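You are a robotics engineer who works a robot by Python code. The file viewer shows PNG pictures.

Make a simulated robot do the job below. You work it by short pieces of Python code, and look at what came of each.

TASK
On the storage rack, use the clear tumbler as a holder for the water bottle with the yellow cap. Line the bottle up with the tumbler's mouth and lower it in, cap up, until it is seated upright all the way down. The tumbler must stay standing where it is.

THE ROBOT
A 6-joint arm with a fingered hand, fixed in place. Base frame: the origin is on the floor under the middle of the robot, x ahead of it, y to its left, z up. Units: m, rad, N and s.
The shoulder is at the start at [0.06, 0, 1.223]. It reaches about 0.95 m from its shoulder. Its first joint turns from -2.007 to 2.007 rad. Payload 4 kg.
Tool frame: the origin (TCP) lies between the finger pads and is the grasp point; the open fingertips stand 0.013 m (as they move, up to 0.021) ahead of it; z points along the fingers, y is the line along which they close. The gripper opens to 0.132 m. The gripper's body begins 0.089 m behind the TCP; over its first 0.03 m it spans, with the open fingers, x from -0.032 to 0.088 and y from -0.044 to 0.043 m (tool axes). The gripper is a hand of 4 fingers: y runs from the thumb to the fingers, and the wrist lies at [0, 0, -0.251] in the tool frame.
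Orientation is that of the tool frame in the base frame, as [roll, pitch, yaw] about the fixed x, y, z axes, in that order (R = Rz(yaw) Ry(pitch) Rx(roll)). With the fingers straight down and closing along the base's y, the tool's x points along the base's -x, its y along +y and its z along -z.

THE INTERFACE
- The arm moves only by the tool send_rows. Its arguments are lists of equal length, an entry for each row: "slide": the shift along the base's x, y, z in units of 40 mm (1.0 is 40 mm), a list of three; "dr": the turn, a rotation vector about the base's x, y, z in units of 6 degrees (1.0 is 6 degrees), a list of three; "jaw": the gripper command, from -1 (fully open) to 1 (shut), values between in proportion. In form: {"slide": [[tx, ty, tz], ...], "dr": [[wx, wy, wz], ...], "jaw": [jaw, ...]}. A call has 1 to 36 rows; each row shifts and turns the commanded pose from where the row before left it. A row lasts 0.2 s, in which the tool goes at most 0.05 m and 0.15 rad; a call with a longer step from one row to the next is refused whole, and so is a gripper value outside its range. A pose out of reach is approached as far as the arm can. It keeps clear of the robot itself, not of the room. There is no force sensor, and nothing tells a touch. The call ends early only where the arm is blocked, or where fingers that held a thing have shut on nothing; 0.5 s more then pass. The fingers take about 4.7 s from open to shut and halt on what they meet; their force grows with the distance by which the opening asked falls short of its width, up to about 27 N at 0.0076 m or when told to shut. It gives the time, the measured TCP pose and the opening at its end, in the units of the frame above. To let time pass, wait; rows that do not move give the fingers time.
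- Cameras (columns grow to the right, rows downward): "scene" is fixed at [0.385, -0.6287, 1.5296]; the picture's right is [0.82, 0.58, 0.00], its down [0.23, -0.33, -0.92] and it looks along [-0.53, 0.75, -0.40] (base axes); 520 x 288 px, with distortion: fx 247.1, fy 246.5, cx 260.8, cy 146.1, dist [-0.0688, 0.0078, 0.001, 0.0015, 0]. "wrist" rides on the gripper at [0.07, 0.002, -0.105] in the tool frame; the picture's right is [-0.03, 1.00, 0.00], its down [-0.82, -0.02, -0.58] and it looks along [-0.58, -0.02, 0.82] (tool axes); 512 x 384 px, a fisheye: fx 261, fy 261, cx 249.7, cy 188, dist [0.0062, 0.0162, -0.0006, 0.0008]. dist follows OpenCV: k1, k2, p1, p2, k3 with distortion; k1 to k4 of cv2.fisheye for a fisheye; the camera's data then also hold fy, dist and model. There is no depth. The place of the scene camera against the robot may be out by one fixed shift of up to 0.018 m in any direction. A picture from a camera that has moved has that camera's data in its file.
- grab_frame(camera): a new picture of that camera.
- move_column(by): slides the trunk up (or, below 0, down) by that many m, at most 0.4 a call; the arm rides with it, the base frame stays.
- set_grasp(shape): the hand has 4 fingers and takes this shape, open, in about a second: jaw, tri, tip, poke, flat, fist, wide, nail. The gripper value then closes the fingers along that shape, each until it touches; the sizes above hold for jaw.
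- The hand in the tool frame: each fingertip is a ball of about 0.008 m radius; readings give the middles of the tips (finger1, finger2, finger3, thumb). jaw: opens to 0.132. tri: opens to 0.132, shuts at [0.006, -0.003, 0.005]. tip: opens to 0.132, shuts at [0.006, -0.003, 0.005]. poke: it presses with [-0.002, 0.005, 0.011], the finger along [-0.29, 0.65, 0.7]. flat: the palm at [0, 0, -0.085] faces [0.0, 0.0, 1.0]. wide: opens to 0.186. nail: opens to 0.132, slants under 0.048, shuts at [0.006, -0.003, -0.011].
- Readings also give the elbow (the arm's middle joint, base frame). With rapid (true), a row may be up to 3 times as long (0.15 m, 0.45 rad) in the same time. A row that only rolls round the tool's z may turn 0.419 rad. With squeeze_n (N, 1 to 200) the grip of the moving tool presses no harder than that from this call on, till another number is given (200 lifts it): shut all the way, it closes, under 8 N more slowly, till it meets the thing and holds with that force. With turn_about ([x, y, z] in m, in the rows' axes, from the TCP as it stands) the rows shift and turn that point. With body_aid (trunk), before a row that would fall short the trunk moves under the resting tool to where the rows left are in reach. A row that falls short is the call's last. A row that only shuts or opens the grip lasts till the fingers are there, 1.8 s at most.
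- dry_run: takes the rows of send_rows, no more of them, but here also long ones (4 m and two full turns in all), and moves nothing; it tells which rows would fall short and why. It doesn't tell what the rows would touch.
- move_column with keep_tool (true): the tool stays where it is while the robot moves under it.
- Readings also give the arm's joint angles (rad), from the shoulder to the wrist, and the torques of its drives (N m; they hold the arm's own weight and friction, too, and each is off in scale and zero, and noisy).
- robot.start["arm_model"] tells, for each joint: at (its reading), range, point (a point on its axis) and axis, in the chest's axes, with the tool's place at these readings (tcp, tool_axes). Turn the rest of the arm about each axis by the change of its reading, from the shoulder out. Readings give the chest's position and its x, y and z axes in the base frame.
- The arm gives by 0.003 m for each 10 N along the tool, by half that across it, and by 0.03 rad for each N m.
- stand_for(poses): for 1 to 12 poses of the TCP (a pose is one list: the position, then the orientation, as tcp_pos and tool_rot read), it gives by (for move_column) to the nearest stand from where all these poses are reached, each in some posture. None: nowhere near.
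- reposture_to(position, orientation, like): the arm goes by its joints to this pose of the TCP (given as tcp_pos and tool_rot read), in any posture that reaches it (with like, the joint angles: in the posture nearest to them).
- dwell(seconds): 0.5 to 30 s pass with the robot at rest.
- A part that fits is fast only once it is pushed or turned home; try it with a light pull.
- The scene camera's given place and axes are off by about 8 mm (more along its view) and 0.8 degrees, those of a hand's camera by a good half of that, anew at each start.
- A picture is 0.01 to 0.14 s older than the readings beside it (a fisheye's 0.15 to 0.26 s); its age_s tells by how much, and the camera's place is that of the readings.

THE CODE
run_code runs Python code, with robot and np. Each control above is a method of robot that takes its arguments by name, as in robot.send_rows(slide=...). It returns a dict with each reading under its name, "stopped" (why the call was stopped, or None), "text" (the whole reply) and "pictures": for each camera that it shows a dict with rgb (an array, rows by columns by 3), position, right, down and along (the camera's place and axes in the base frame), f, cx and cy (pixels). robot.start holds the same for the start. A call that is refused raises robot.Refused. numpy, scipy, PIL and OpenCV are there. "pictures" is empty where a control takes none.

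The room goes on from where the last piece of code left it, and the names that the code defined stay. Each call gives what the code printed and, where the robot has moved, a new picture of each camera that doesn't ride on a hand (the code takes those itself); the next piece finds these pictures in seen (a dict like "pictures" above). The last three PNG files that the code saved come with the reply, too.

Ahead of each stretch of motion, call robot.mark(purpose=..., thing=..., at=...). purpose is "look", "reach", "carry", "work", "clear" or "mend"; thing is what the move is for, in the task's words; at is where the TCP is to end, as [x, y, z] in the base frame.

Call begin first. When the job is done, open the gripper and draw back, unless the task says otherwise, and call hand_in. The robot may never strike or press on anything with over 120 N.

Request:
begin()

```text
The code runs in /workdir/runs/start0.
clock: 0.0
tcp_pos: [0.3254, 0.0741, 1.1741]
tool_rot: [3.141, 0.0, -3.14]
gripper_width: 0.1317
shape: jaw
fingertips: [[0.0176, 0.0745, 0.0048], [-0.0176, 0.0744, 0.0049], [-0.0178, -0.0741, 0.0046], [0.0184, -0.0742, 0.0045]]
joint angles: [-0.278, 0.003, 0.0, 2.356, 0.0, 0.782, -1.292]
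joint torques: [-0.03, -7.54, 0.18, -4.6, 0.04, 0.04, 0.03]
elbow: [0.0957, 0.0127, 1.6128]
trunk travel left (down, up): [-0.93, 0.06]
chest position: [0.0006, -0.0001, 1.2234]
chest axes: [[1.0, -0.0002, 0.0], [0.0002, 1.0, 0.0], [0.0, 0.0, 1.0]]
at 0 s; pictures: scene
```

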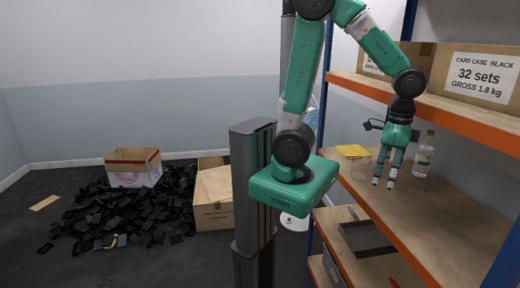

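```python
from PIL import Image
import cv2
print(robot.start.keys())
for k,v in robot.start.items():
    if k not in ('pictures','text'): print(k,v)
s=robot.grab_frame(camera='scene'); w=robot.grab_frame(camera='wrist')
print(s['text']); print(w['text'])
S0=s['pictures']['scene']; W0=w['pictures']['wrist']
for p in (S0,W0): print({k:v for k,v in p.items() if k!='rgb'})
Image.fromarray(S0['rgb']).resize((1560,864),Image.LANCZOS).save('s0.png')
Image.fromarray(S0['rgb'][100:230,310:470]).resize((1280,1040),Image.BICUBIC).save('s0c.png')
Image.fromarray(W0['rgb']).resize((1280,960),Image.LANCZOS).save('w0.png')
```

```text
dict_keys(['stopped', 'text', 'clock', 'tcp_pos', 'tool_rot', 'gripper_width', 'shape', 'fingertips', 'joint angles', 'joint torques', 'elbow', 'trunk travel left (down, up)', 'chest position', 'chest axes', 'pictures', 'arm_model'])
stopped None
clock 0.0
tcp_pos [0.3254, 0.0741, 1.1741]
tool_rot [3.141, 0.0, -3.14]
gripper_width 0.1317
shape jaw
fingertips [[0.0176, 0.0745, 0.0048], [-0.0176, 0.0744, 0.0049], [-0.0178, -0.0741, 0.0046], [0.0184, -0.0742, 0.0045]]
joint angles [-0.278, 0.003, 0.0, 2.356, 0.0, 0.782, -1.292]
joint torques [-0.03, -7.54, 0.18, -4.6, 0.04, 0.04, 0.03]
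elbow [0.0957, 0.0127, 1.6128]
trunk travel left (down, up) [-0.93, 0.06]
chest position [0.0006, -0.0001, 1.2234]
chest axes [[1.0, -0.0002, 0.0], [0.0002, 1.0, 0.0], [0.0, 0.0, 1.0]]
arm_model {'at': [-0.27821, 0.00262, 0.0, 2.35637, 0.0, 0.78243, -1.29207], 'range': [[-1.95477, 1.95477], [-0.31416, 2.70526], [0.0, 0.0], [0.03491, 2.56563], [-2.86234, 2.86234], [-2.00713, 2.00713], [-3.00197, 3.00197]], 'point': [[0.06, 0.0, -0.1], [0.06, 0.0, 0.0], [0.0603, 0.0001, 0.1169], [0.0968, 0.0105, 0.3897], [0.1874, 0.0364, 0.3479], [0.3257, 0.0759, 0.2032], [0.3257, 0.0759, 0.1332]], 'axis': [[0.0, 0.0, -1.0], [-0.2747, 0.9615, 0.0], [0.0, 0.0, 0.0], [-0.2747, 0.9615, 0.0], [0.6779, 0.1936, -0.7091], [-0.2747, 0.9615, 0.0], [0.0, 0.0, -1.0]], 'slides': [False, False, False, False, False, False, False], 'tcp': [0.3258, 0.0759, -0.0482], 'tool_axes': [[-1.0, 0.0005, 0.0], [0.0005, 1.0, 0.0], [0.0, 0.0, -1.0]]}
taken
taken
{'position': array([ 0.385 , -0.6287,  1.5296]), 'right': array([0.817 , 0.5766, 0.    ]), 'down': array([ 0.2302, -0.3262, -0.9168]), 'along': array([-0.5287,  0.7491, -0.3993]), 'f': 247.1, 'cx': 260.8, 'cy': 146.1, 'fy': 246.5, 'dist': array([-0.0688,  0.0078,  0.001 ,  0.0015,  0.    ]), 'model': 'radial', 'age_s': 0.028}
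{'position': array([0.2573, 0.0761, 1.2804]), 'right': array([2.620e-02, 9.997e-01, 7.000e-04]), 'down': array([ 0.8162, -0.0217,  0.5773]), 'along': array([ 0.5771, -0.0146, -0.8165]), 'f': 261.0, 'cx': 249.7, 'cy': 188.0, 'fy': 261.0, 'dist': array([ 0.0062,  0.0162, -0.0006,  0.0008]), 'model': 'fisheye', 'age_s': 0.247}
at 0 s; pictures: s0.png, s0c.png, w0.png
```

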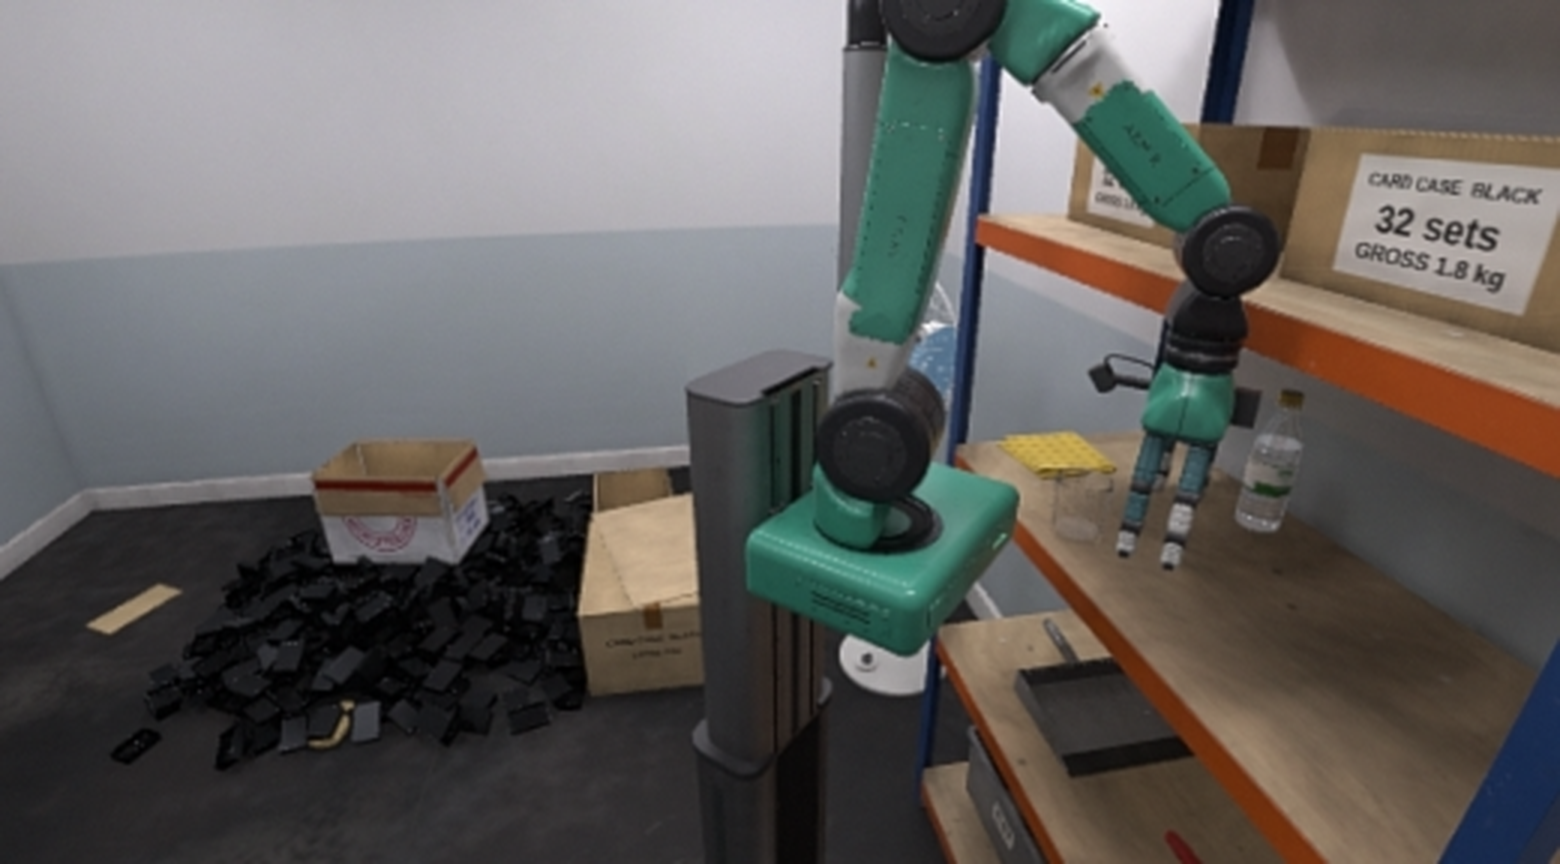

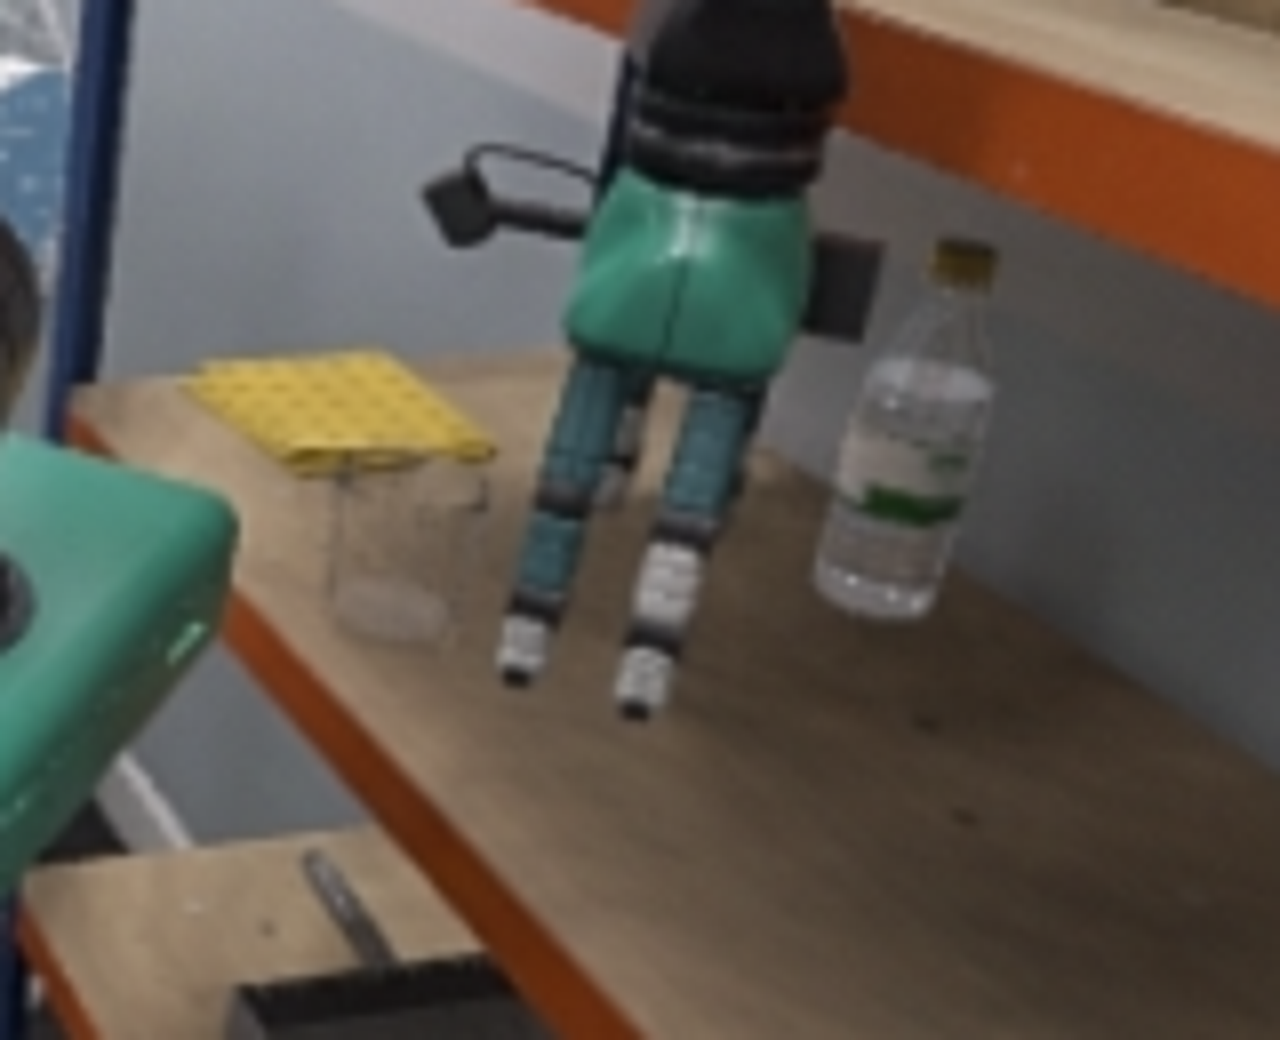

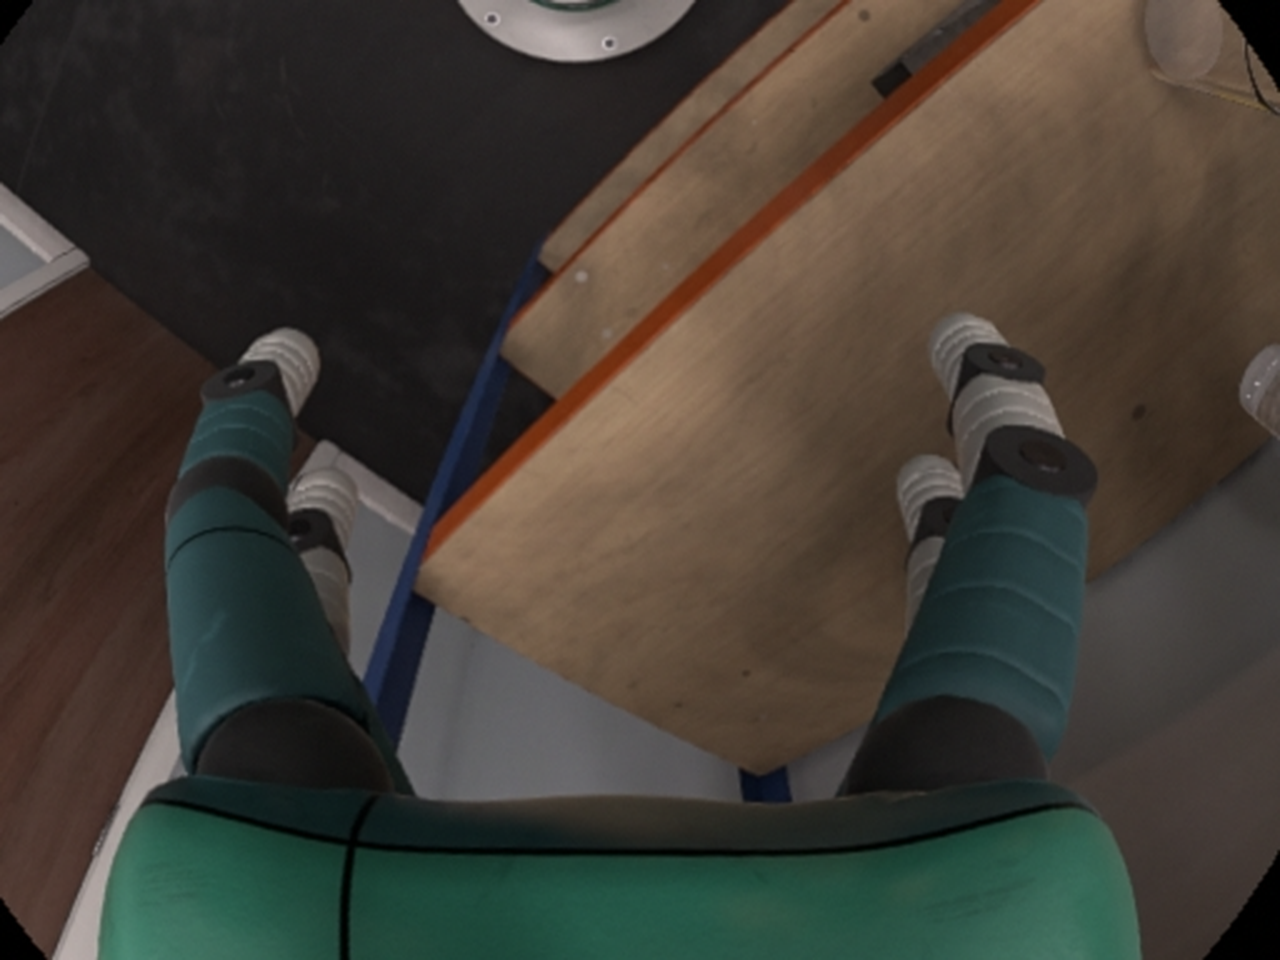

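```python
from scipy.spatial.transform import Rotation as Rot
from scipy.optimize import least_squares
np.set_printoptions(precision=4,suppress=True)
def K(p): return np.array([[p['f'],0,p['cx']],[0,p['fy'],p['cy']],[0,0,1.]])
def RC(p): return np.array([p['right'],p['down'],p['along']]).T
def ray(p,u,v):
    a=np.array([[[u,v]]],float)
    if p['model']=='fisheye': n=cv2.fisheye.undistortPoints(a,K(p),np.array(p['dist']))[0,0]
    else: n=cv2.undistortPointsIter(a,K(p),np.array(p['dist']),None,None,(3,100,1e-9))[0,0]
    d=RC(p)@np.array([n[0],n[1],1]); return d/np.linalg.norm(d)
def proj(p,X):
    X=np.atleast_2d(np.array(X,float)); c=(X-p['position'])@RC(p)
    if p['model']=='fisheye':
        r=np.hypot(c[:,0],c[:,1]); th=np.arctan2(r,c[:,2]); k=p['dist']
        td=th*(1+k[0]*th**2+k[1]*th**4+k[2]*th**6+k[3]*th**8)
        return np.c_[p['cx']+p['f']*td*c[:,0]/r,p['cy']+p['fy']*td*c[:,1]/r]
    return cv2.projectPoints(c,np.zeros(3),np.zeros(3),K(p),np.array(p['dist']))[0][:,0]
def onz(p,u,v,z):
    d=ray(p,u,v); return p['position']+d*(z-p['position'][2])/d[2]
def tri(obs):
    A=np.zeros((3,3));b=np.zeros(3)
    for p,u,v in obs:
        d=ray(p,u,v);M=np.eye(3)-np.outer(d,d);A+=M;b+=M@p['position']
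    X=np.linalg.solve(A,b)
    return X,[float(np.linalg.norm(np.cross(X-p['position'],ray(p,u,v)))) for p,u,v in obs]
def avg(cam,n=6):
    fr=[robot.grab_frame(camera=cam)['pictures'][cam] for _ in range(n)]
    p=dict(fr[-1]); p['rgb']=np.mean([f['rgb'].astype(float) for f in fr],0).round().astype(np.uint8); return p
def crop(p,u0,v0,u1,v1,s,name,gain=1.0,pts=None,grid=True):
    im=np.clip(p['rgb'][v0:v1,u0:u1].astype(float)*gain,0,255).astype(np.uint8)
    im=cv2.resize(im,None,fx=s,fy=s,interpolation=cv2.INTER_CUBIC)
    if grid:
        for u in range((u0+9)//10*10,u1,10):
            x=int((u-u0+.5)*s); cv2.line(im,(x,0),(x,8),(255,255,0),1); cv2.putText(im,str(u),(x-12,20),0,.4,(255,255,0),1)
        for v in range((v0+9)//10*10,v1,10):
            y=int((v-v0+.5)*s); cv2.line(im,(0,y),(8,y),(255,255,0),1); cv2.putText(im,str(v),(10,y+4),0,.4,(255,255,0),1)
    if pts is not None:
        for u,v in pts:
            if abs(u)<3000 and abs(v)<3000: cv2.circle(im,(int((u-u0+.5)*s),int((v-v0+.5)*s)),1,(255,0,0),-1)
    Image.fromarray(im).save(name)
S0=avg('scene');W0=avg('wrist')
crop(S0,340,140,390,190,20,'a.png',1.3)
crop(S0,400,122,450,184,16,'b.png',1.5)
crop(W0,420,0,512,190,6,'c.png',1.5)
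print(tri([(S0,358.5,176),(W0,473,12)]))
print(tri([(S0,425.5,189.7),(W0,455,164)]))
print(tri([(S0,430,201.7),(W0,455,164)]))
```

```text
(array([0.2018, 0.3533, 0.9948]), [0.0009649223662546565, 0.0009649223662546472])
(array([0.4517, 0.4411, 0.9621]), [0.010802866847810575, 0.010802866847810485])
(array([0.4946, 0.5318, 0.8707]), [0.0013091129551102974, 0.0013091129551102824])
at 0 s; pictures: a.png, b.png, c.png
```

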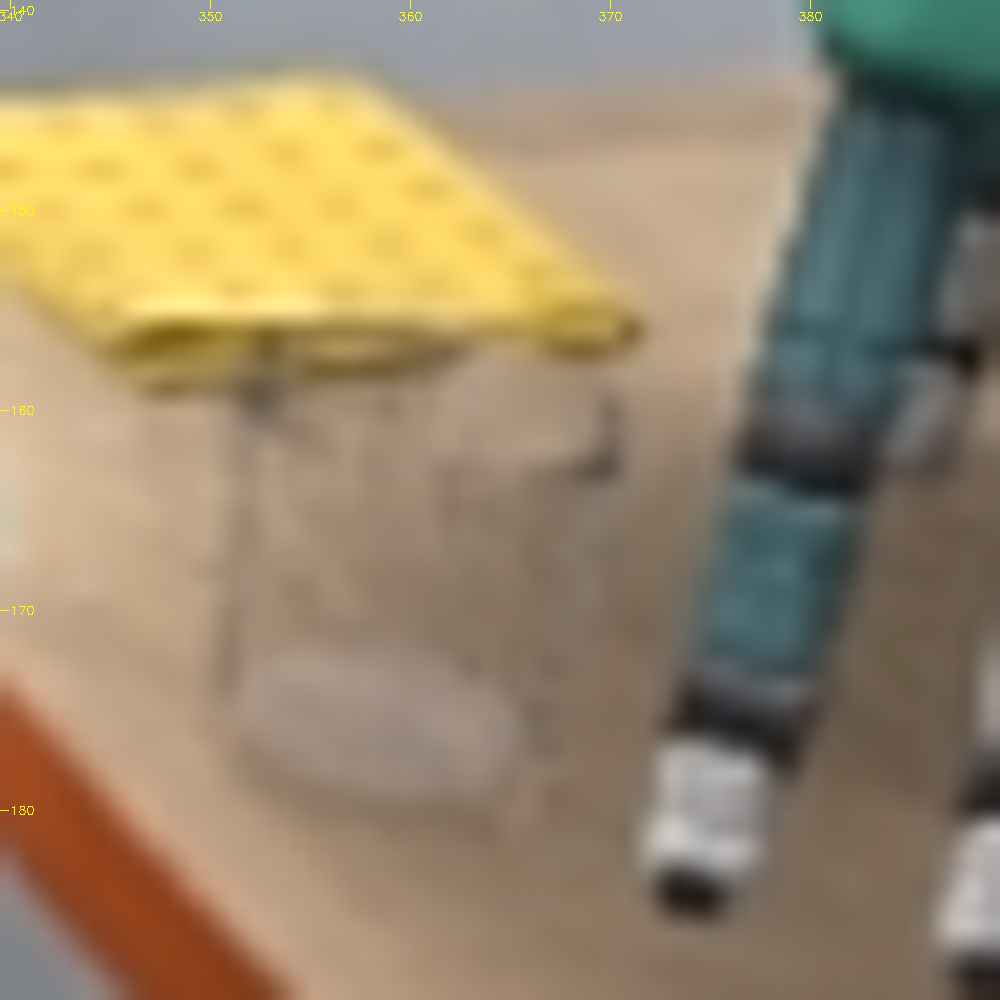

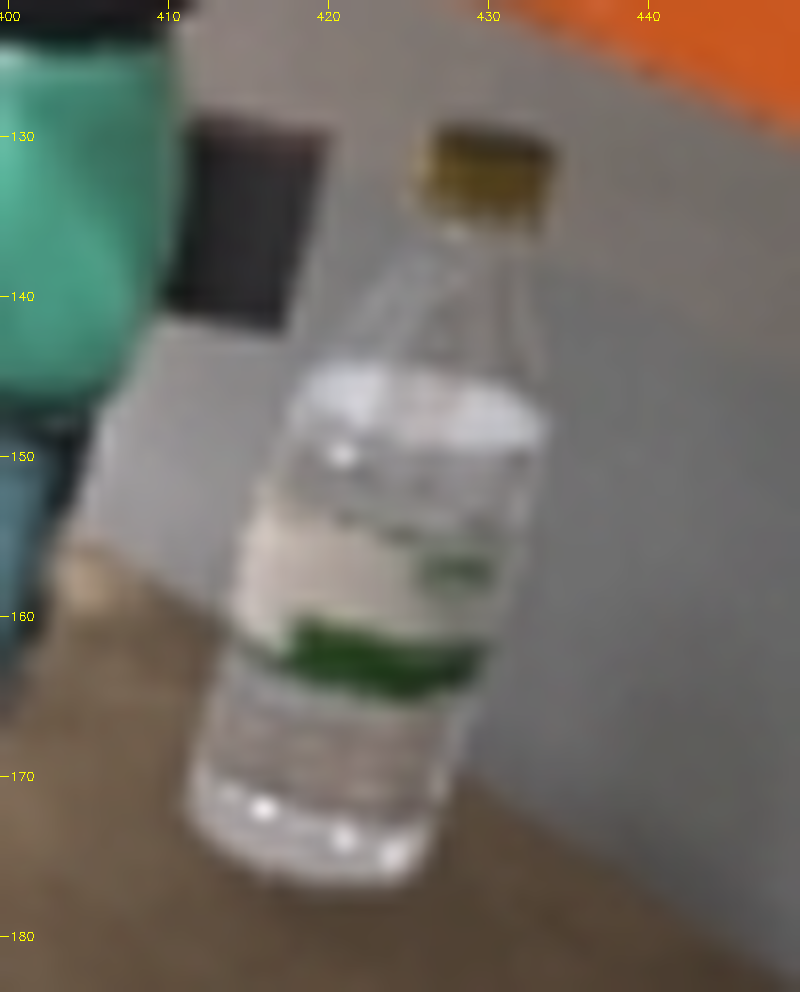

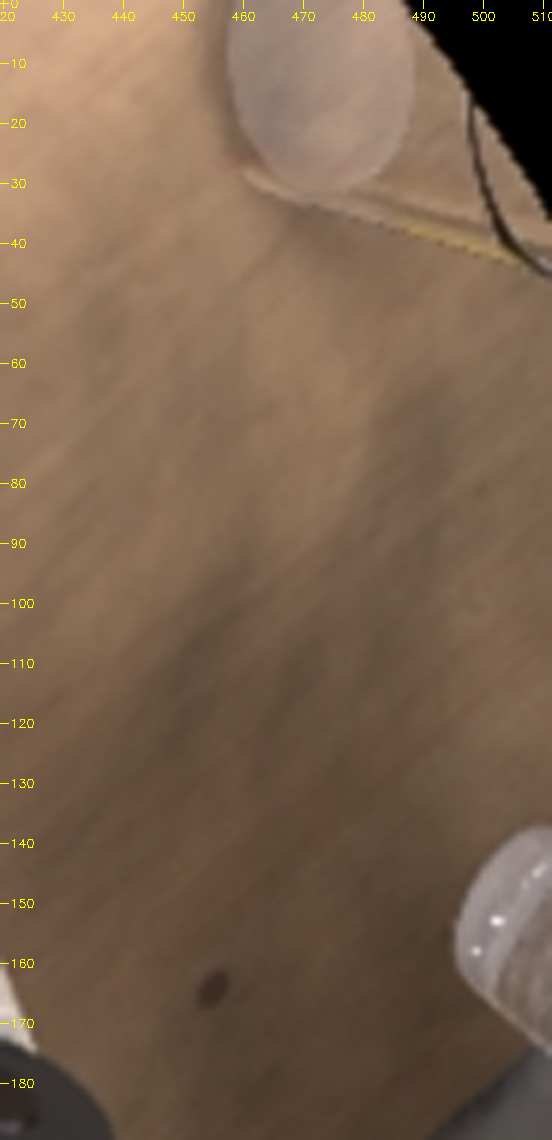

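```python
crop(S0,300,0,520,288,4,'a.png',1.3)
crop(S0,360,90,430,200,10,'b.png',1.3)
R0=Rot.from_euler('xyz',robot.start['tool_rot']).as_matrix()
tips=np.array(robot.start['fingertips'])@R0.T+robot.start['tcp_pos']
print(proj(S0,tips)); print(proj(W0,tips)*2.5)
for z in (0.97,0.98,0.99,1.0):
    print('z',z)
    print(' wrist front edge',onz(W0,428/2.5,560/2.5,z),onz(W0,1040/2.5,0,z), 'back',onz(W0,760/2.5,775/2.5,z),onz(W0,1270/2.5,440/2.5,z))
    print(' scene front edge',onz(S0,958/3,455/3,z),onz(S0,1322/3,862/3,z),'back',onz(S0,1560/3,690/3,z),onz(S0,1290/3,517/3,z))
    print(' bottle',onz(S0,418.7,173,z),onz(W0,508,152,z))
    print(' knots',onz(S0,425.5,189.7,z),onz(S0,430,201.7,z),onz(W0,455,164,z))
```

```text
[[383.0031 164.8104]
 [394.9324 167.874 ]
 [386.0751 190.0753]
 [371.8976 185.8575]]
[[984.3743 349.9639]
 [946.0904 487.7358]
 [309.5298 503.277 ]
 [262.2893 365.3623]]
z 0.97
 wrist front edge [ 0.5472 -0.0632  0.97  ] [0.2038 0.2788 0.97  ] back [0.8532 0.1963 0.97  ] [0.4607 0.6016 0.97  ]
 scene front edge [-0.0539  0.542   0.97  ] [ 0.5251 -0.0453  0.97  ] back [0.7525 0.347  0.97  ] [0.4668 0.6265 0.97  ]
 bottle [0.4217 0.5881 0.97  ] [0.4062 0.562  0.97  ]
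 knots [0.4583 0.4446 0.97  ] [0.4789 0.3587 0.97  ] [0.4361 0.4202 0.97  ]
z 0.98
 wrist front edge [ 0.5379 -0.0588  0.98  ] [0.2055 0.2723 0.98  ] back [0.834  0.1924 0.98  ] [0.4541 0.5847 0.98  ]
 scene front edge [-0.0461  0.5211  0.98  ] [ 0.5226 -0.0557  0.98  ] back [0.7459 0.3296 0.98  ] [0.4653 0.6041 0.98  ]
 bottle [0.421  0.5664 0.98  ] [0.4014 0.5463 0.98  ]
 knots [0.4569 0.4254 0.98  ] [0.4772 0.3411 0.98  ] [0.4304 0.4091 0.98  ]
z 0.99
 wrist front edge [ 0.5285 -0.0543  0.99  ] [0.2073 0.2657 0.99  ] back [0.8148 0.1886 0.99  ] [0.4476 0.5678 0.99  ]
 scene front edge [-0.0382  0.5002  0.99  ] [ 0.5201 -0.0661  0.99  ] back [0.7394 0.3121 0.99  ] [0.4638 0.5816 0.99  ]
 bottle [0.4203 0.5446 0.99  ] [0.3967 0.5307 0.99  ]
 knots [0.4556 0.4062 0.99  ] [0.4755 0.3234 0.99  ] [0.4246 0.398  0.99  ]
z 1.0
 wrist front edge [ 0.5192 -0.0498  1.    ] [0.209  0.2592 1.    ] back [0.7956 0.1847 1.    ] [0.441  0.5508 1.    ]
 scene front edge [-0.0304  0.4792  1.    ] [ 0.5176 -0.0766  1.    ] back [0.7328 0.2947 1.    ] [0.4624 0.5592 1.    ]
 bottle [0.4197 0.5229 1.    ] [0.3919 0.515  1.    ]
 knots [0.4543 0.387  1.    ] [0.4739 0.3058 1.    ] [0.4188 0.3869 1.    ]
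at 0 s; pictures: a.png, b.png
```

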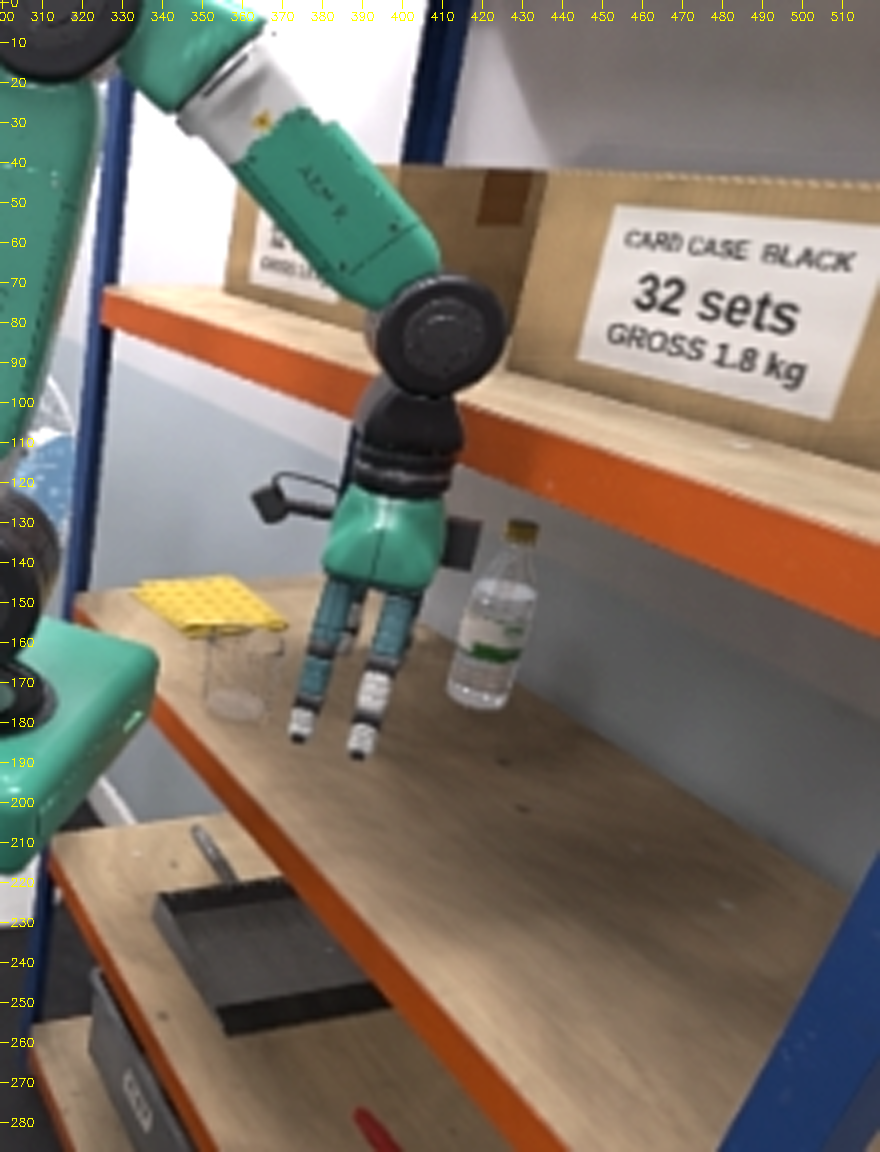

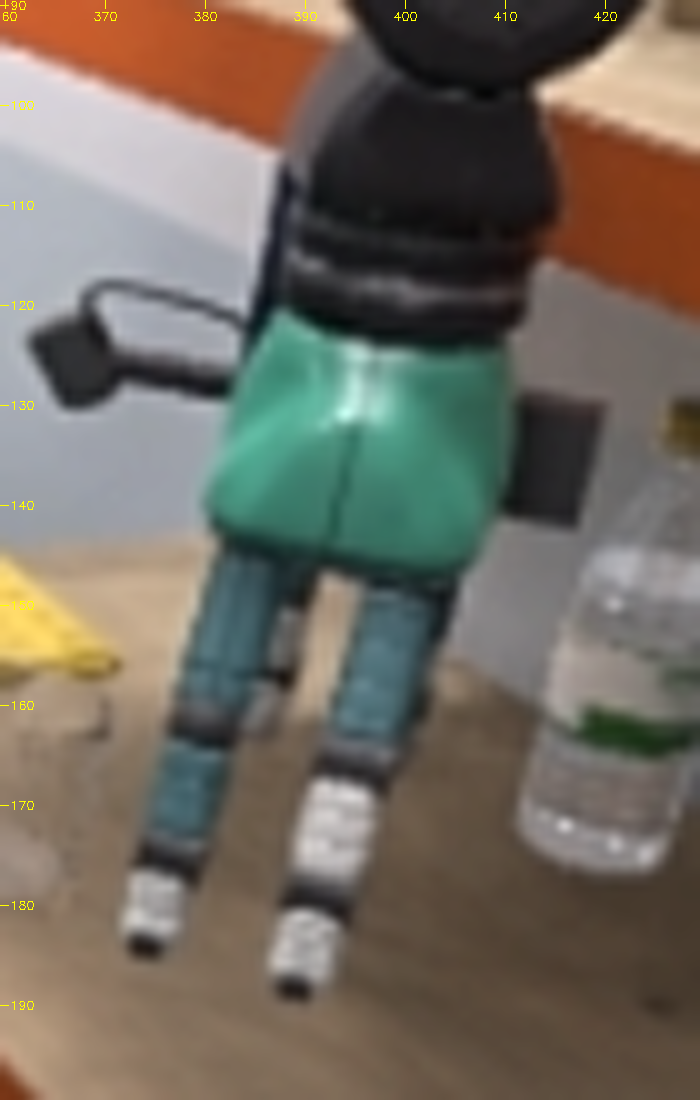

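```python
def corr(p,du=2.9,dv=-3.1):
    q=dict(p); a=ray(p,380+du,188+dv); b=ray(p,380,188)
    Rr=Rot.from_rotvec(np.cross(a,b)).as_matrix()
    for k in ('right','down','along'): q[k]=Rr@p[k]
    return q
Sc=corr(S0)
N=np.array([1,1,0])/2**.5; T=np.array([-1,1,0])/2**.5
def nt(X): X=np.array(X); return np.array([X@N,X@T,X[2]])
def onn(p,u,v,n):
    d=ray(p,u,v); return p['position']+d*(n-p['position']@N)/(d@N)
print('tumb',tri([(Sc,358.5,176),(W0,473,12)]))
print('knot',tri([(Sc,425.5,189.7),(W0,455,164)]))
print('bottle',tri([(Sc,418.7,173),(W0,508,152)]))
z=0.98
for uv in [(319,151),(441,287),(380,220)]: print('edge',nt(onz(Sc,*uv,z)))
for n in (0.33,0.345):
    print(n,'beam low',[nt(onn(Sc,*uv,n)) for uv in [(325,80),(385,103),(431,122),(519,158)]])
    print(n,'beam top',[nt(onn(Sc,*uv,n)) for uv in [(326,72),(416,101),(519,135)]])
def vert(p,u,v,xy):
    d=ray(p,u,v); s=((np.array(xy)-p['position'][:2])@d[:2])/(d[:2]@d[:2]); return p['position']+s*d
B=onz(Sc,418.7,173.3,z); print(B,nt(B))
for uv in [(430.5,130),(429.5,135),(425.5,147),(424,154),(421.5,163)]: print(vert(Sc,*uv,B[:2]))
print('w',np.linalg.norm(vert(Sc,414,160,B[:2])-vert(Sc,430,163,B[:2])), np.linalg.norm(vert(Sc,426,132,B[:2])-vert(Sc,434,133,B[:2])))
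G=onz(Sc,358.5,177,z); print(G,nt(G))
print(vert(Sc,361,160.5,G[:2]),vert(Sc,351.5,159,G[:2]),vert(Sc,370.5,162,G[:2]))
```

```text
tumb (array([0.1901, 0.3896, 0.9568]), [0.00324527450738002, 0.0032452745073799894])
knot (array([0.4499, 0.4455, 0.949 ]), [0.0017272362182955796, 0.0017272362182956247])
bottle (array([0.4139, 0.5891, 0.9508]), [0.0017942856496917356, 0.0017942856496918097])
edge [0.311  0.3783 0.98  ]
edge [ 0.3162 -0.4143  0.98  ]
edge [ 0.3102 -0.1626  0.98  ]
0.33 beam low [array([0.33  , 0.4267, 1.3359]), array([ 0.33  , -0.0442,  1.34  ]), array([ 0.33  , -0.2313,  1.3398]), array([ 0.33  , -0.4366,  1.3424])]
0.33 beam top [array([0.33  , 0.4231, 1.3743]), array([ 0.33  , -0.1676,  1.3767]), array([ 0.33  , -0.4223,  1.3802])]
0.345 beam low [array([0.345 , 0.4609, 1.3301]), array([ 0.345 , -0.0241,  1.3343]), array([ 0.345 , -0.2168,  1.3341]), array([ 0.345 , -0.4283,  1.3368])]
0.345 beam top [array([0.345 , 0.4571, 1.3696]), array([ 0.345 , -0.1512,  1.3721]), array([ 0.345 , -0.4135,  1.3757])]
[0.4119 0.5212 0.98  ] [0.6598 0.0773 0.98  ]
[0.4104 0.5212 1.1837]
[0.4117 0.5212 1.162 ]
[0.4093 0.5213 1.107 ]
[0.411  0.5212 1.0746]
[0.4112 0.5212 1.0313]
w 0.06162295778960572 0.028868864820760967
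[0.1972 0.3395 0.98  ] [0.3796 0.1006 0.98  ]
[0.1955 0.3392 1.0589] [0.1587 0.3304 1.059 ] [0.2321 0.345  1.0602]
at 0 s; pictures: none, as the robot has not moved
```

```python
AM=robot.start['arm_model']; q0=np.array(AM['at']); PT=np.array(AM['point']); AX=np.array(AM['axis']); RG=np.array(AM['range'])
def fk(q,cz):
    R=np.eye(3);t=np.array([0,0,cz]);pts=[];axs=[]
    for i in range(7):
        pts.append(R@PT[i]+t); axs.append(R@AX[i])
        if i==2: continue
        Ri=Rot.from_rotvec(AX[i]/np.linalg.norm(AX[i])*(q[i]-q0[i])).as_matrix()
        t=t+R@(PT[i]-Ri@PT[i]);R=R@Ri
    return R@np.array(AM['tcp'])+t,R@np.array(AM['tool_axes']).T,np.array(pts),np.array(axs)
IDX=[0,1,3,4,5,6]
def ik(P,R,cz,qi):
    def f(x):
        q=np.zeros(7);q[IDX]=x;p,r,_,_=fk(q,cz)
        return np.r_[p-P,0.3*Rot.from_matrix(r@R.T).as_rotvec()]
    s=least_squares(f,np.array(qi)[IDX]);q=np.zeros(7);q[IDX]=s.x
    return q,np.linalg.norm(s.fun)
def ori(h,th):
    h,th=np.radians([h,th]); z=np.array([np.cos(h)*np.cos(th),np.sin(h)*np.cos(th),-np.sin(th)])
    x=np.array([np.cos(h)*np.sin(th),np.sin(h)*np.sin(th),np.cos(th)]); return np.array([x,np.cross(z,x),z]).T
print('plate',[nt(onz(Sc,*uv,1.115)) for uv in [(339,163),(303,207),(250,179)]],[onz(Sc,*uv,1.115) for uv in [(339,163),(303,207),(250,179)]])
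P0=np.array(robot.start['tcp_pos'])
for cz in (0.95,0.92,0.90,0.88): print(cz,ik(P0,R0,cz,q0))
ENV=dict(nf=0.335,zb=1.33,zs=0.98,G=np.array([0.195,0.37]),zg=1.06)
def spheres(q,cz,half=0.074):
    p,R,pts,axs=fk(q,cz);S=[]
    for a in np.linspace(0,1,8): S.append(('upper',pts[1]*(1-a)+pts[3]*a,0.065))
    for a in np.linspace(0,1,8): S.append(('fore',pts[4]*(1-a)+pts[5]*a,0.045))
    S.append(('wrist',pts[5],0.055))
    for z in (-0.2,-0.17,-0.14,-0.11): S.append(('palm',p+R@[0,0,z],0.045))
    S.append(('cam',p+R@[0.073,0,-0.108],0.024)); S.append(('cam',p+R@[0.06,0,-0.135],0.012))
    for x in (-.018,.018):
        for sy in (-1,1):
            for a in (0,.5,1): S.append(('fing',p+R@[x,sy*(half*a+0.035*(1-a)),-0.08*(1-a)+0.003*a],0.014))
    return S
def clear(q,cz,half=0.074):
    out={}
    for nm,c,r in spheres(q,cz,half):
        n=c@N
        d={'beam':np.hypot(max(ENV['nf']-n,0),max(ENV['zb']-c[2],c[2]-ENV['zb']-0.05,0))-r,
           'shelf':np.hypot(max(ENV['nf']-n,0),max(c[2]-ENV['zs'],ENV['zs']-0.05-c[2],0))-r,
           'tumb':np.hypot(max(np.linalg.norm(c[:2]-ENV['G'])-0.042,0),max(c[2]-ENV['zg'],0))-r}
        for k,v in d.items():
            if k not in out or v<out[k][0]: out[k]=(round(float(v),3),nm)
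    return out
cz=0.90
for P,h in [((0.41,0.58,1.075),75),((0.38,0.45,1.085),75),((0.19,0.38,1.175),105),((0.19,0.38,1.08),105),((0.19,0.36,1.175),110),((0.22,0.28,1.10),110)]:
    q,e=ik(np.array(P),ori(h,15),cz,[-0.7,0.2,1.6,1,0.6,0]); print(P,h,q,round(e,4),clear(q,cz))
```

```text
plate [array([0.2248, 0.0011, 1.115 ]), array([ 0.0205, -0.2131,  1.115 ]), array([-0.1   , -0.0481,  1.115 ])] [array([0.1582, 0.1597, 1.115 ]), array([ 0.1652, -0.1362,  1.115 ]), array([-0.0368, -0.1047,  1.115 ])]
0.95 (array([-0.2718, -0.1337,  0.    ,  1.5459,  0.0006,  1.729 , -1.3005]), np.float64(6.574906522255634e-12))
0.92 (array([-0.2718, -0.1073,  0.    ,  1.4154,  0.0006,  1.8332, -1.3004]), np.float64(2.080448059403285e-10))
0.9 (array([-0.2718, -0.0843,  0.    ,  1.3199,  0.0006,  1.9057, -1.3004]), np.float64(2.0044325055512826e-09))
0.88 (array([-0.2718, -0.0562,  0.    ,  1.2155,  0.0006,  1.982 , -1.3003]), np.float64(1.940442271738053e-08))
Traceback (most recent call last):
  File "code5", line 48, in <module>
    q,e=ik(np.array(P),ori(h,15),cz,[-0.7,0.2,1.6,1,0.6,0]); print(P,h,q,round(e,4),clear(q,cz))
        ~~^^^^^^^^^^^^^^^^^^^^^^^^^^^^^^^^^^^^^^^^^^^^^^^^^
  File "code5", line 16, in ik
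    s=least_squares(f,np.array(qi)[IDX]);q=np.zeros(7);q[IDX]=s.x
                      ~~~~~~~~~~~~^^^^^
IndexError: index 6 is out of bounds for axis 0 with size 6
at 0 s; pictures: none, as the robot has not moved
```

```python
cz=0.90
for P,h in [((0.41,0.58,1.075),75),((0.38,0.45,1.085),75),((0.19,0.38,1.175),105),((0.19,0.38,1.08),105),((0.19,0.36,1.175),110),((0.22,0.28,1.10),110)]:
  for s in (1,-1):
    q,e=ik(np.array(P),ori(h,15),cz,[-0.7,0.2,0,1.6,s,0.6,0]); print(P,h,q,round(e,4),clear(q,cz))
print(clear(q0,1.2234))
```

```text
(0.41, 0.58, 1.075) 75 [-0.8772  0.3504  0.      1.7277  2.0303  0.4679 -0.6249] 0.0 {'beam': (0.049, 'fore'), 'shelf': (0.063, 'fing'), 'tumb': (0.083, 'wrist')}
(0.41, 0.58, 1.075) 75 [-0.8772  0.3504  0.      1.7277  2.0303  0.4679 -0.6249] 0.0 {'beam': (0.049, 'fore'), 'shelf': (0.063, 'fing'), 'tumb': (0.083, 'wrist')}
(0.38, 0.45, 1.085) 75 [-0.6973  0.0724  0.      2.0883  1.956   0.6416 -0.6481] 0.0 {'beam': (0.081, 'fore'), 'shelf': (0.073, 'fing'), 'tumb': (0.079, 'fing')}
(0.38, 0.45, 1.085) 75 [-0.6973  0.0724  0.      2.0883  1.956   0.6416 -0.6481] 0.0 {'beam': (0.081, 'fore'), 'shelf': (0.073, 'fing'), 'tumb': (0.079, 'fing')}
(0.19, 0.38, 1.175) 105 [-0.6461 -0.2417  0.      2.093   1.4066  1.1376 -0.1931] 0.0 {'beam': (0.033, 'cam'), 'shelf': (0.163, 'fing'), 'tumb': (0.087, 'fing')}
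(0.19, 0.38, 1.175) 105 [-0.6461 -0.2417  0.      2.093   1.4066  1.1376 -0.1931] 0.0 {'beam': (0.033, 'cam'), 'shelf': (0.163, 'fing'), 'tumb': (0.087, 'fing')}
(0.19, 0.38, 1.08) 105 [-0.6461 -0.1552  0.      2.3524  1.5738  1.1094 -0.576 ] 0.0 {'beam': (0.128, 'cam'), 'shelf': (0.068, 'fing'), 'tumb': (0.009, 'fing')}
(0.19, 0.38, 1.08) 105 [-0.6461 -0.1552  0.      2.3524  1.5738  1.1094 -0.576 ] 0.0 {'beam': (0.128, 'cam'), 'shelf': (0.068, 'fing'), 'tumb': (0.009, 'fing')}
(0.19, 0.36, 1.175) 110 [-0.554  -0.2181  0.      2.0735  1.3693  1.3063 -0.2308] 0.0 {'beam': (0.033, 'cam'), 'shelf': (0.163, 'fing'), 'tumb': (0.086, 'fing')}
(0.19, 0.36, 1.175) 110 [-0.554  -0.2181  0.      2.0735  1.3693  1.3063 -0.2308] 0.0 {'beam': (0.033, 'cam'), 'shelf': (0.163, 'fing'), 'tumb': (0.086, 'fing')}
(0.22, 0.28, 1.1) 110 [-0.21   -0.1633  0.      2.2858  1.2759  1.5491 -0.5669] 0.0 {'beam': (0.109, 'cam'), 'shelf': (0.088, 'fing'), 'tumb': (0.063, 'fing')}
(0.22, 0.28, 1.1) 110 [-0.21   -0.1633  0.      2.2858  1.2759  1.5491 -0.5669] 0.0 {'beam': (0.109, 'cam'), 'shelf': (0.088, 'fing'), 'tumb': (0.063, 'fing')}
{'beam': (0.006, 'palm'), 'shelf': (0.178, 'fing'), 'tumb': (0.22, 'fing')}
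at 0 s; pictures: none, as the robot has not moved
```

```python
robot.mark(purpose='reach',thing='water bottle with the yellow cap',at=[0.41,0.57,1.08])
r=robot.move_column(by=-0.32,keep_tool=True); print(r['text'])
W1=avg('wrist',4); S1=avg('scene',4); r1=r
crop(S1,200,0,520,288,4,'a.png',1.2)
```

```text
clock: 5.1
tcp_pos: [0.3259, 0.074, 1.1757]
tool_rot: [3.141, 0.0, -3.14]
gripper_width: 0.1317
shape: jaw
fingertips: [[0.0176, 0.0745, 0.0048], [-0.0176, 0.0744, 0.0049], [-0.0178, -0.0741, 0.0046], [0.0184, -0.0742, 0.0045]]
joint angles: [-0.278, -0.087, 0.0, 1.335, 0.0, 1.894, -1.292]
joint torques: [-0.06, -6.12, 0.29, -4.77, 0.01, -0.02, 0.03]
elbow: [0.0632, -0.0014, 1.2987]
trunk travel left (down, up): [-0.61, 0.38]
chest position: [-0.0005, 0.0003, 0.9047]
chest axes: [[1.0, 0.0, 0.0], [0.0, 1.0, 0.0], [0.0, 0.0, 1.0]]
at 5 s; pictures: scene, a.png
```

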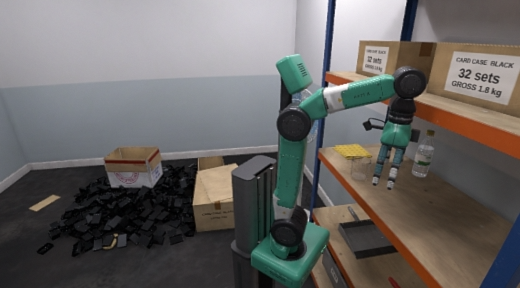

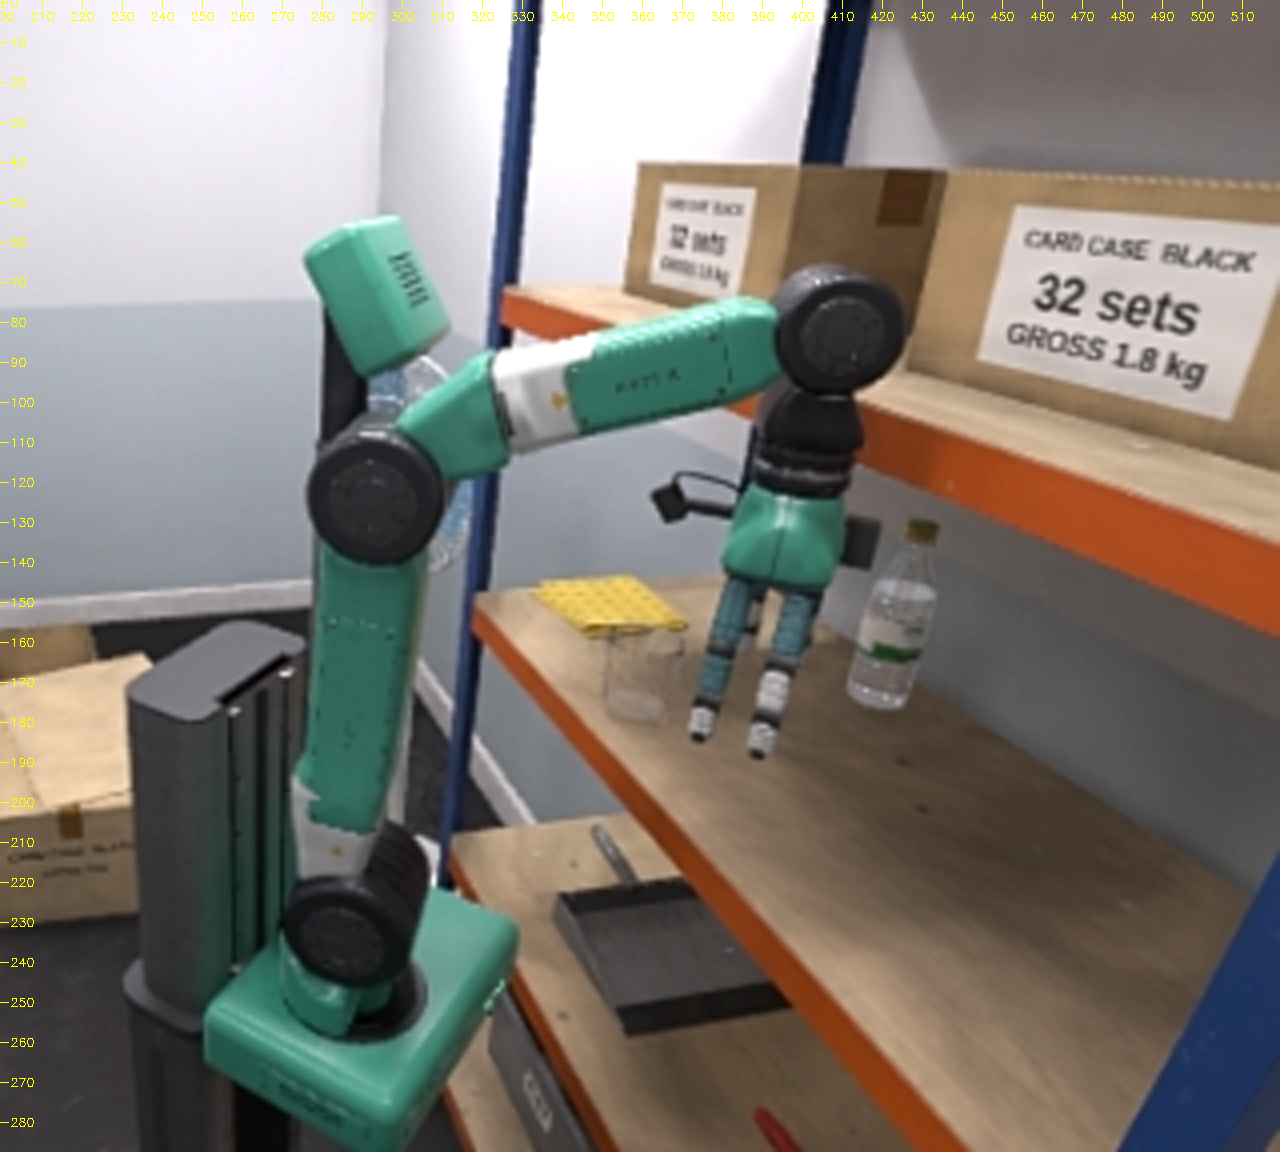

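```python
from scipy.spatial.transform import Slerp
def pose(r): return np.array(r['tcp_pos']),Rot.from_euler('xyz',r['tool_rot']).as_matrix()
def rows(path,start,jaw):
    P,R=start; sl=[];dr=[]
    for p,rr in path:
        sl.append(((p-P)/0.04).tolist()); dr.append((Rot.from_matrix(rr@R.T).as_rotvec()/np.radians(6)).tolist()); P,R=p,rr
    j=[float(jaw)]*len(sl) if np.isscalar(jaw) else [float(x) for x in jaw]
    return dict(slide=sl,dr=dr,jaw=j)
Pw,Rw=pose(r1); CAMp=Rw.T@(W1['position']-Pw); CAMR=Rw.T@RC(W1); print(CAMp,CAMR)
def wcam(P,R):
    p=dict(W1);p['position']=P+R@CAMp;M=R@CAMR;p['right'],p['down'],p['along']=M.T;return p
def check(path,r,half=0.074,look=None):
    q=np.array(r['joint angles']);cz=r['chest position'][2]
    for i,(p,rr) in enumerate(path):
        q,e=ik(p,rr,cz,q); print(i,p.round(3),q[IDX].round(2),'%.3f'%e,clear(q,cz,half),'' if look is None else proj(wcam(p,rr),look).round().astype(int).tolist())
def ease(n):
    t=np.arange(1,n+1)/n; return 0.5*t+0.5*(3*t**2-2*t**3)
P,R=pose(r); Wa=P-0.251*R[:,2]; Rb=ori(85,18); Wb=np.array([0.305,0.06,1.215])
sl=Slerp([0,1],Rot.from_matrix([R,Rb])); pathA=[]
for s in ease(20):
    rr=sl(s).as_matrix(); w=Wa+(Wb-Wa)*s-N*0.022*np.sin(np.pi*s**0.7); pathA.append((w+0.251*rr[:,2],rr))
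check(pathA,r,look=[[0.195,0.37,1.0],[0.41,0.57,0.97],[0.41,0.57,1.17]])
print(robot.dry_run(**rows(pathA,(P,R),-1))['text'])
```

```text
[ 0.0687  0.0036 -0.1057] [[-0.0277 -0.8161 -0.5774]
 [ 0.9997 -0.0226 -0.016 ]
 [-0.     -0.5776  0.8164]]
0 [0.315 0.077 1.17 ] [-0.26 -0.11  1.38  0.04  1.89 -1.26] 0.000 {'beam': (0.013, 'palm'), 'shelf': (0.175, 'fing'), 'tumb': (0.214, 'fing')} [[473, 11], [506, 151], [588, 215]]
1 [0.303 0.083 1.163] [-0.25 -0.13  1.42  0.09  1.88 -1.21] 0.000 {'beam': (0.017, 'wrist'), 'shelf': (0.17, 'fing'), 'tumb': (0.204, 'fing')} [[460, 10], [502, 146], [588, 204]]
2 [0.292 0.092 1.156] [-0.24 -0.15  1.47  0.14  1.87 -1.14] 0.000 {'beam': (0.018, 'wrist'), 'shelf': (0.165, 'fing'), 'tumb': (0.193, 'fing')} [[443, 10], [497, 140], [588, 192]]
3 [0.28  0.103 1.149] [-0.23 -0.17  1.52  0.2   1.86 -1.07] 0.000 {'beam': (0.019, 'wrist'), 'shelf': (0.16, 'fing'), 'tumb': (0.18, 'fing')} [[425, 10], [490, 133], [587, 177]]
4 [0.269 0.116 1.143] [-0.23 -0.18  1.58  0.27  1.84 -0.99] 0.000 {'beam': (0.021, 'wrist'), 'shelf': (0.155, 'fing'), 'tumb': (0.168, 'fing')} [[404, 11], [483, 126], [584, 159]]
5 [0.259 0.13  1.137] [-0.22 -0.2   1.63  0.35  1.82 -0.91] 0.000 {'beam': (0.024, 'wrist'), 'shelf': (0.151, 'fing'), 'tumb': (0.156, 'fing')} [[382, 14], [474, 119], [579, 140]]
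6 [0.252 0.147 1.132] [-0.22 -0.21  1.68  0.43  1.78 -0.83] 0.000 {'beam': (0.027, 'wrist'), 'shelf': (0.147, 'fing'), 'tumb': (0.145, 'fing')} [[358, 18], [464, 112], [571, 120]]
7 [0.246 0.164 1.129] [-0.21 -0.22  1.74  0.51  1.75 -0.75] 0.000 {'beam': (0.029, 'wrist'), 'shelf': (0.144, 'fing'), 'tumb': (0.135, 'fing')} [[333, 26], [452, 105], [561, 98]]
8 [0.243 0.182 1.127] [-0.21 -0.23  1.79  0.59  1.7  -0.68] 0.000 {'beam': (0.03, 'wrist'), 'shelf': (0.139, 'fing'), 'tumb': (0.128, 'fing')} [[308, 35], [439, 99], [547, 77]]
9 [0.243 0.2   1.126] [-0.21 -0.23  1.83  0.67  1.65 -0.6 ] 0.000 {'beam': (0.031, 'wrist'), 'shelf': (0.13, 'fing'), 'tumb': (0.124, 'fing')} [[283, 47], [425, 94], [529, 56]]
10 [0.246 0.217 1.126] [-0.21 -0.24  1.88  0.76  1.59 -0.54] 0.000 {'beam': (0.033, 'wrist'), 'shelf': (0.121, 'fing'), 'tumb': (0.123, 'fing')} [[258, 62], [410, 90], [509, 37]]
11 [0.251 0.233 1.127] [-0.22 -0.24  1.92  0.84  1.54 -0.48] 0.000 {'beam': (0.037, 'wrist'), 'shelf': (0.114, 'fing'), 'tumb': (0.119, 'fing')} [[235, 79], [393, 87], [485, 20]]
12 [0.258 0.248 1.128] [-0.22 -0.24  1.96  0.92  1.48 -0.43] 0.000 {'beam': (0.042, 'wrist'), 'shelf': (0.109, 'fing'), 'tumb': (0.102, 'fing')} [[214, 97], [377, 87], [459, 6]]
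13 [0.267 0.261 1.13 ] [-0.22 -0.23  2.    1.    1.42 -0.39] 0.000 {'beam': (0.047, 'wrist'), 'shelf': (0.108, 'fing'), 'tumb': (0.089, 'fing')} [[195, 117], [361, 87], [432, -4]]
14 [0.277 0.272 1.132] [-0.23 -0.23  2.04  1.07  1.36 -0.36] 0.000 {'beam': (0.054, 'wrist'), 'shelf': (0.109, 'fing'), 'tumb': (0.076, 'fing')} [[178, 136], [345, 90], [404, -11]]
15 [0.288 0.28  1.134] [-0.23 -0.22  2.07  1.15  1.31 -0.34] 0.000 {'beam': (0.059, 'cam'), 'shelf': (0.112, 'fing'), 'tumb': (0.066, 'fing')} [[164, 155], [330, 93], [377, -15]]
16 [0.298 0.287 1.135] [-0.23 -0.22  2.1   1.22  1.26 -0.32] 0.000 {'beam': (0.061, 'cam'), 'shelf': (0.116, 'fing'), 'tumb': (0.061, 'fing')} [[152, 174], [316, 98], [352, -16]]
17 [0.309 0.292 1.136] [-0.23 -0.21  2.12  1.28  1.22 -0.31] 0.000 {'beam': (0.062, 'cam'), 'shelf': (0.12, 'fing'), 'tumb': (0.059, 'fing')} [[143, 190], [304, 102], [329, -15]]
18 [0.318 0.296 1.137] [-0.24 -0.2   2.14  1.34  1.19 -0.3 ] 0.000 {'beam': (0.064, 'cam'), 'shelf': (0.123, 'fing'), 'tumb': (0.06, 'fing')} [[136, 204], [294, 107], [309, -12]]
19 [0.326 0.298 1.137] [-0.24 -0.2   2.16  1.38  1.16 -0.3 ] 0.000 {'beam': (0.066, 'cam'), 'shelf': (0.125, 'fing'), 'tumb': (0.062, 'fing')} [[131, 216], [286, 111], [293, -9]]
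every row is in reach
fingertips at the last pose, as now bent (base frame): [[0.4, 0.304, 1.152], [0.399, 0.293, 1.118], [0.252, 0.306, 1.118], [0.253, 0.317, 1.152]]
at 5 s; pictures: scene
```

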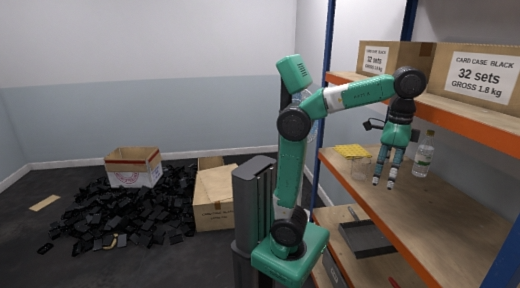

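```python
robot.mark(purpose='reach',thing='water bottle with the yellow cap',at=[0.41,0.57,1.08])
r=robot.send_rows(**rows(pathA[:12],(P,R),-1)); print(r['text']); CMD=pathA[11]
W2=avg('wrist',5); S2=avg('scene',4); r2=r
print(pose(r)[0]-CMD[0],Rot.from_matrix(pose(r)[1]@CMD[1].T).as_rotvec())
crop(W2,0,0,512,384,3,'a.png',1.2,grid=False)
```

```text
clock: 8.0
tcp_pos: [0.252, 0.2354, 1.1256]
tool_rot: [2.772, -0.774, 2.348]
gripper_width: 0.1317
shape: jaw
fingertips: [[0.0176, 0.0745, 0.0048], [-0.0176, 0.0744, 0.0049], [-0.0178, -0.0741, 0.0046], [0.0184, -0.0742, 0.0045]]
joint angles: [-0.222, -0.236, 0.0, 1.927, 0.841, 1.529, -0.475]
joint torques: [0.33, -4.0, 0.33, -5.6, 0.99, 0.1, 0.0]
elbow: [0.0066, -0.0107, 1.2919]
joints allow a turn about the tool's z of: [3.491, -2.443]
trunk travel left (down, up): [-0.61, 0.38]
chest position: [-0.0002, 0.0004, 0.9048]
chest axes: [[1.0, 0.0, -0.0004], [0.0, 1.0, -0.0001], [0.0004, 0.0001, 1.0]]
[ 0.0014  0.0022 -0.0014] [ 0.      0.0044 -0.0047]
at 8 s; pictures: scene, a.png
```

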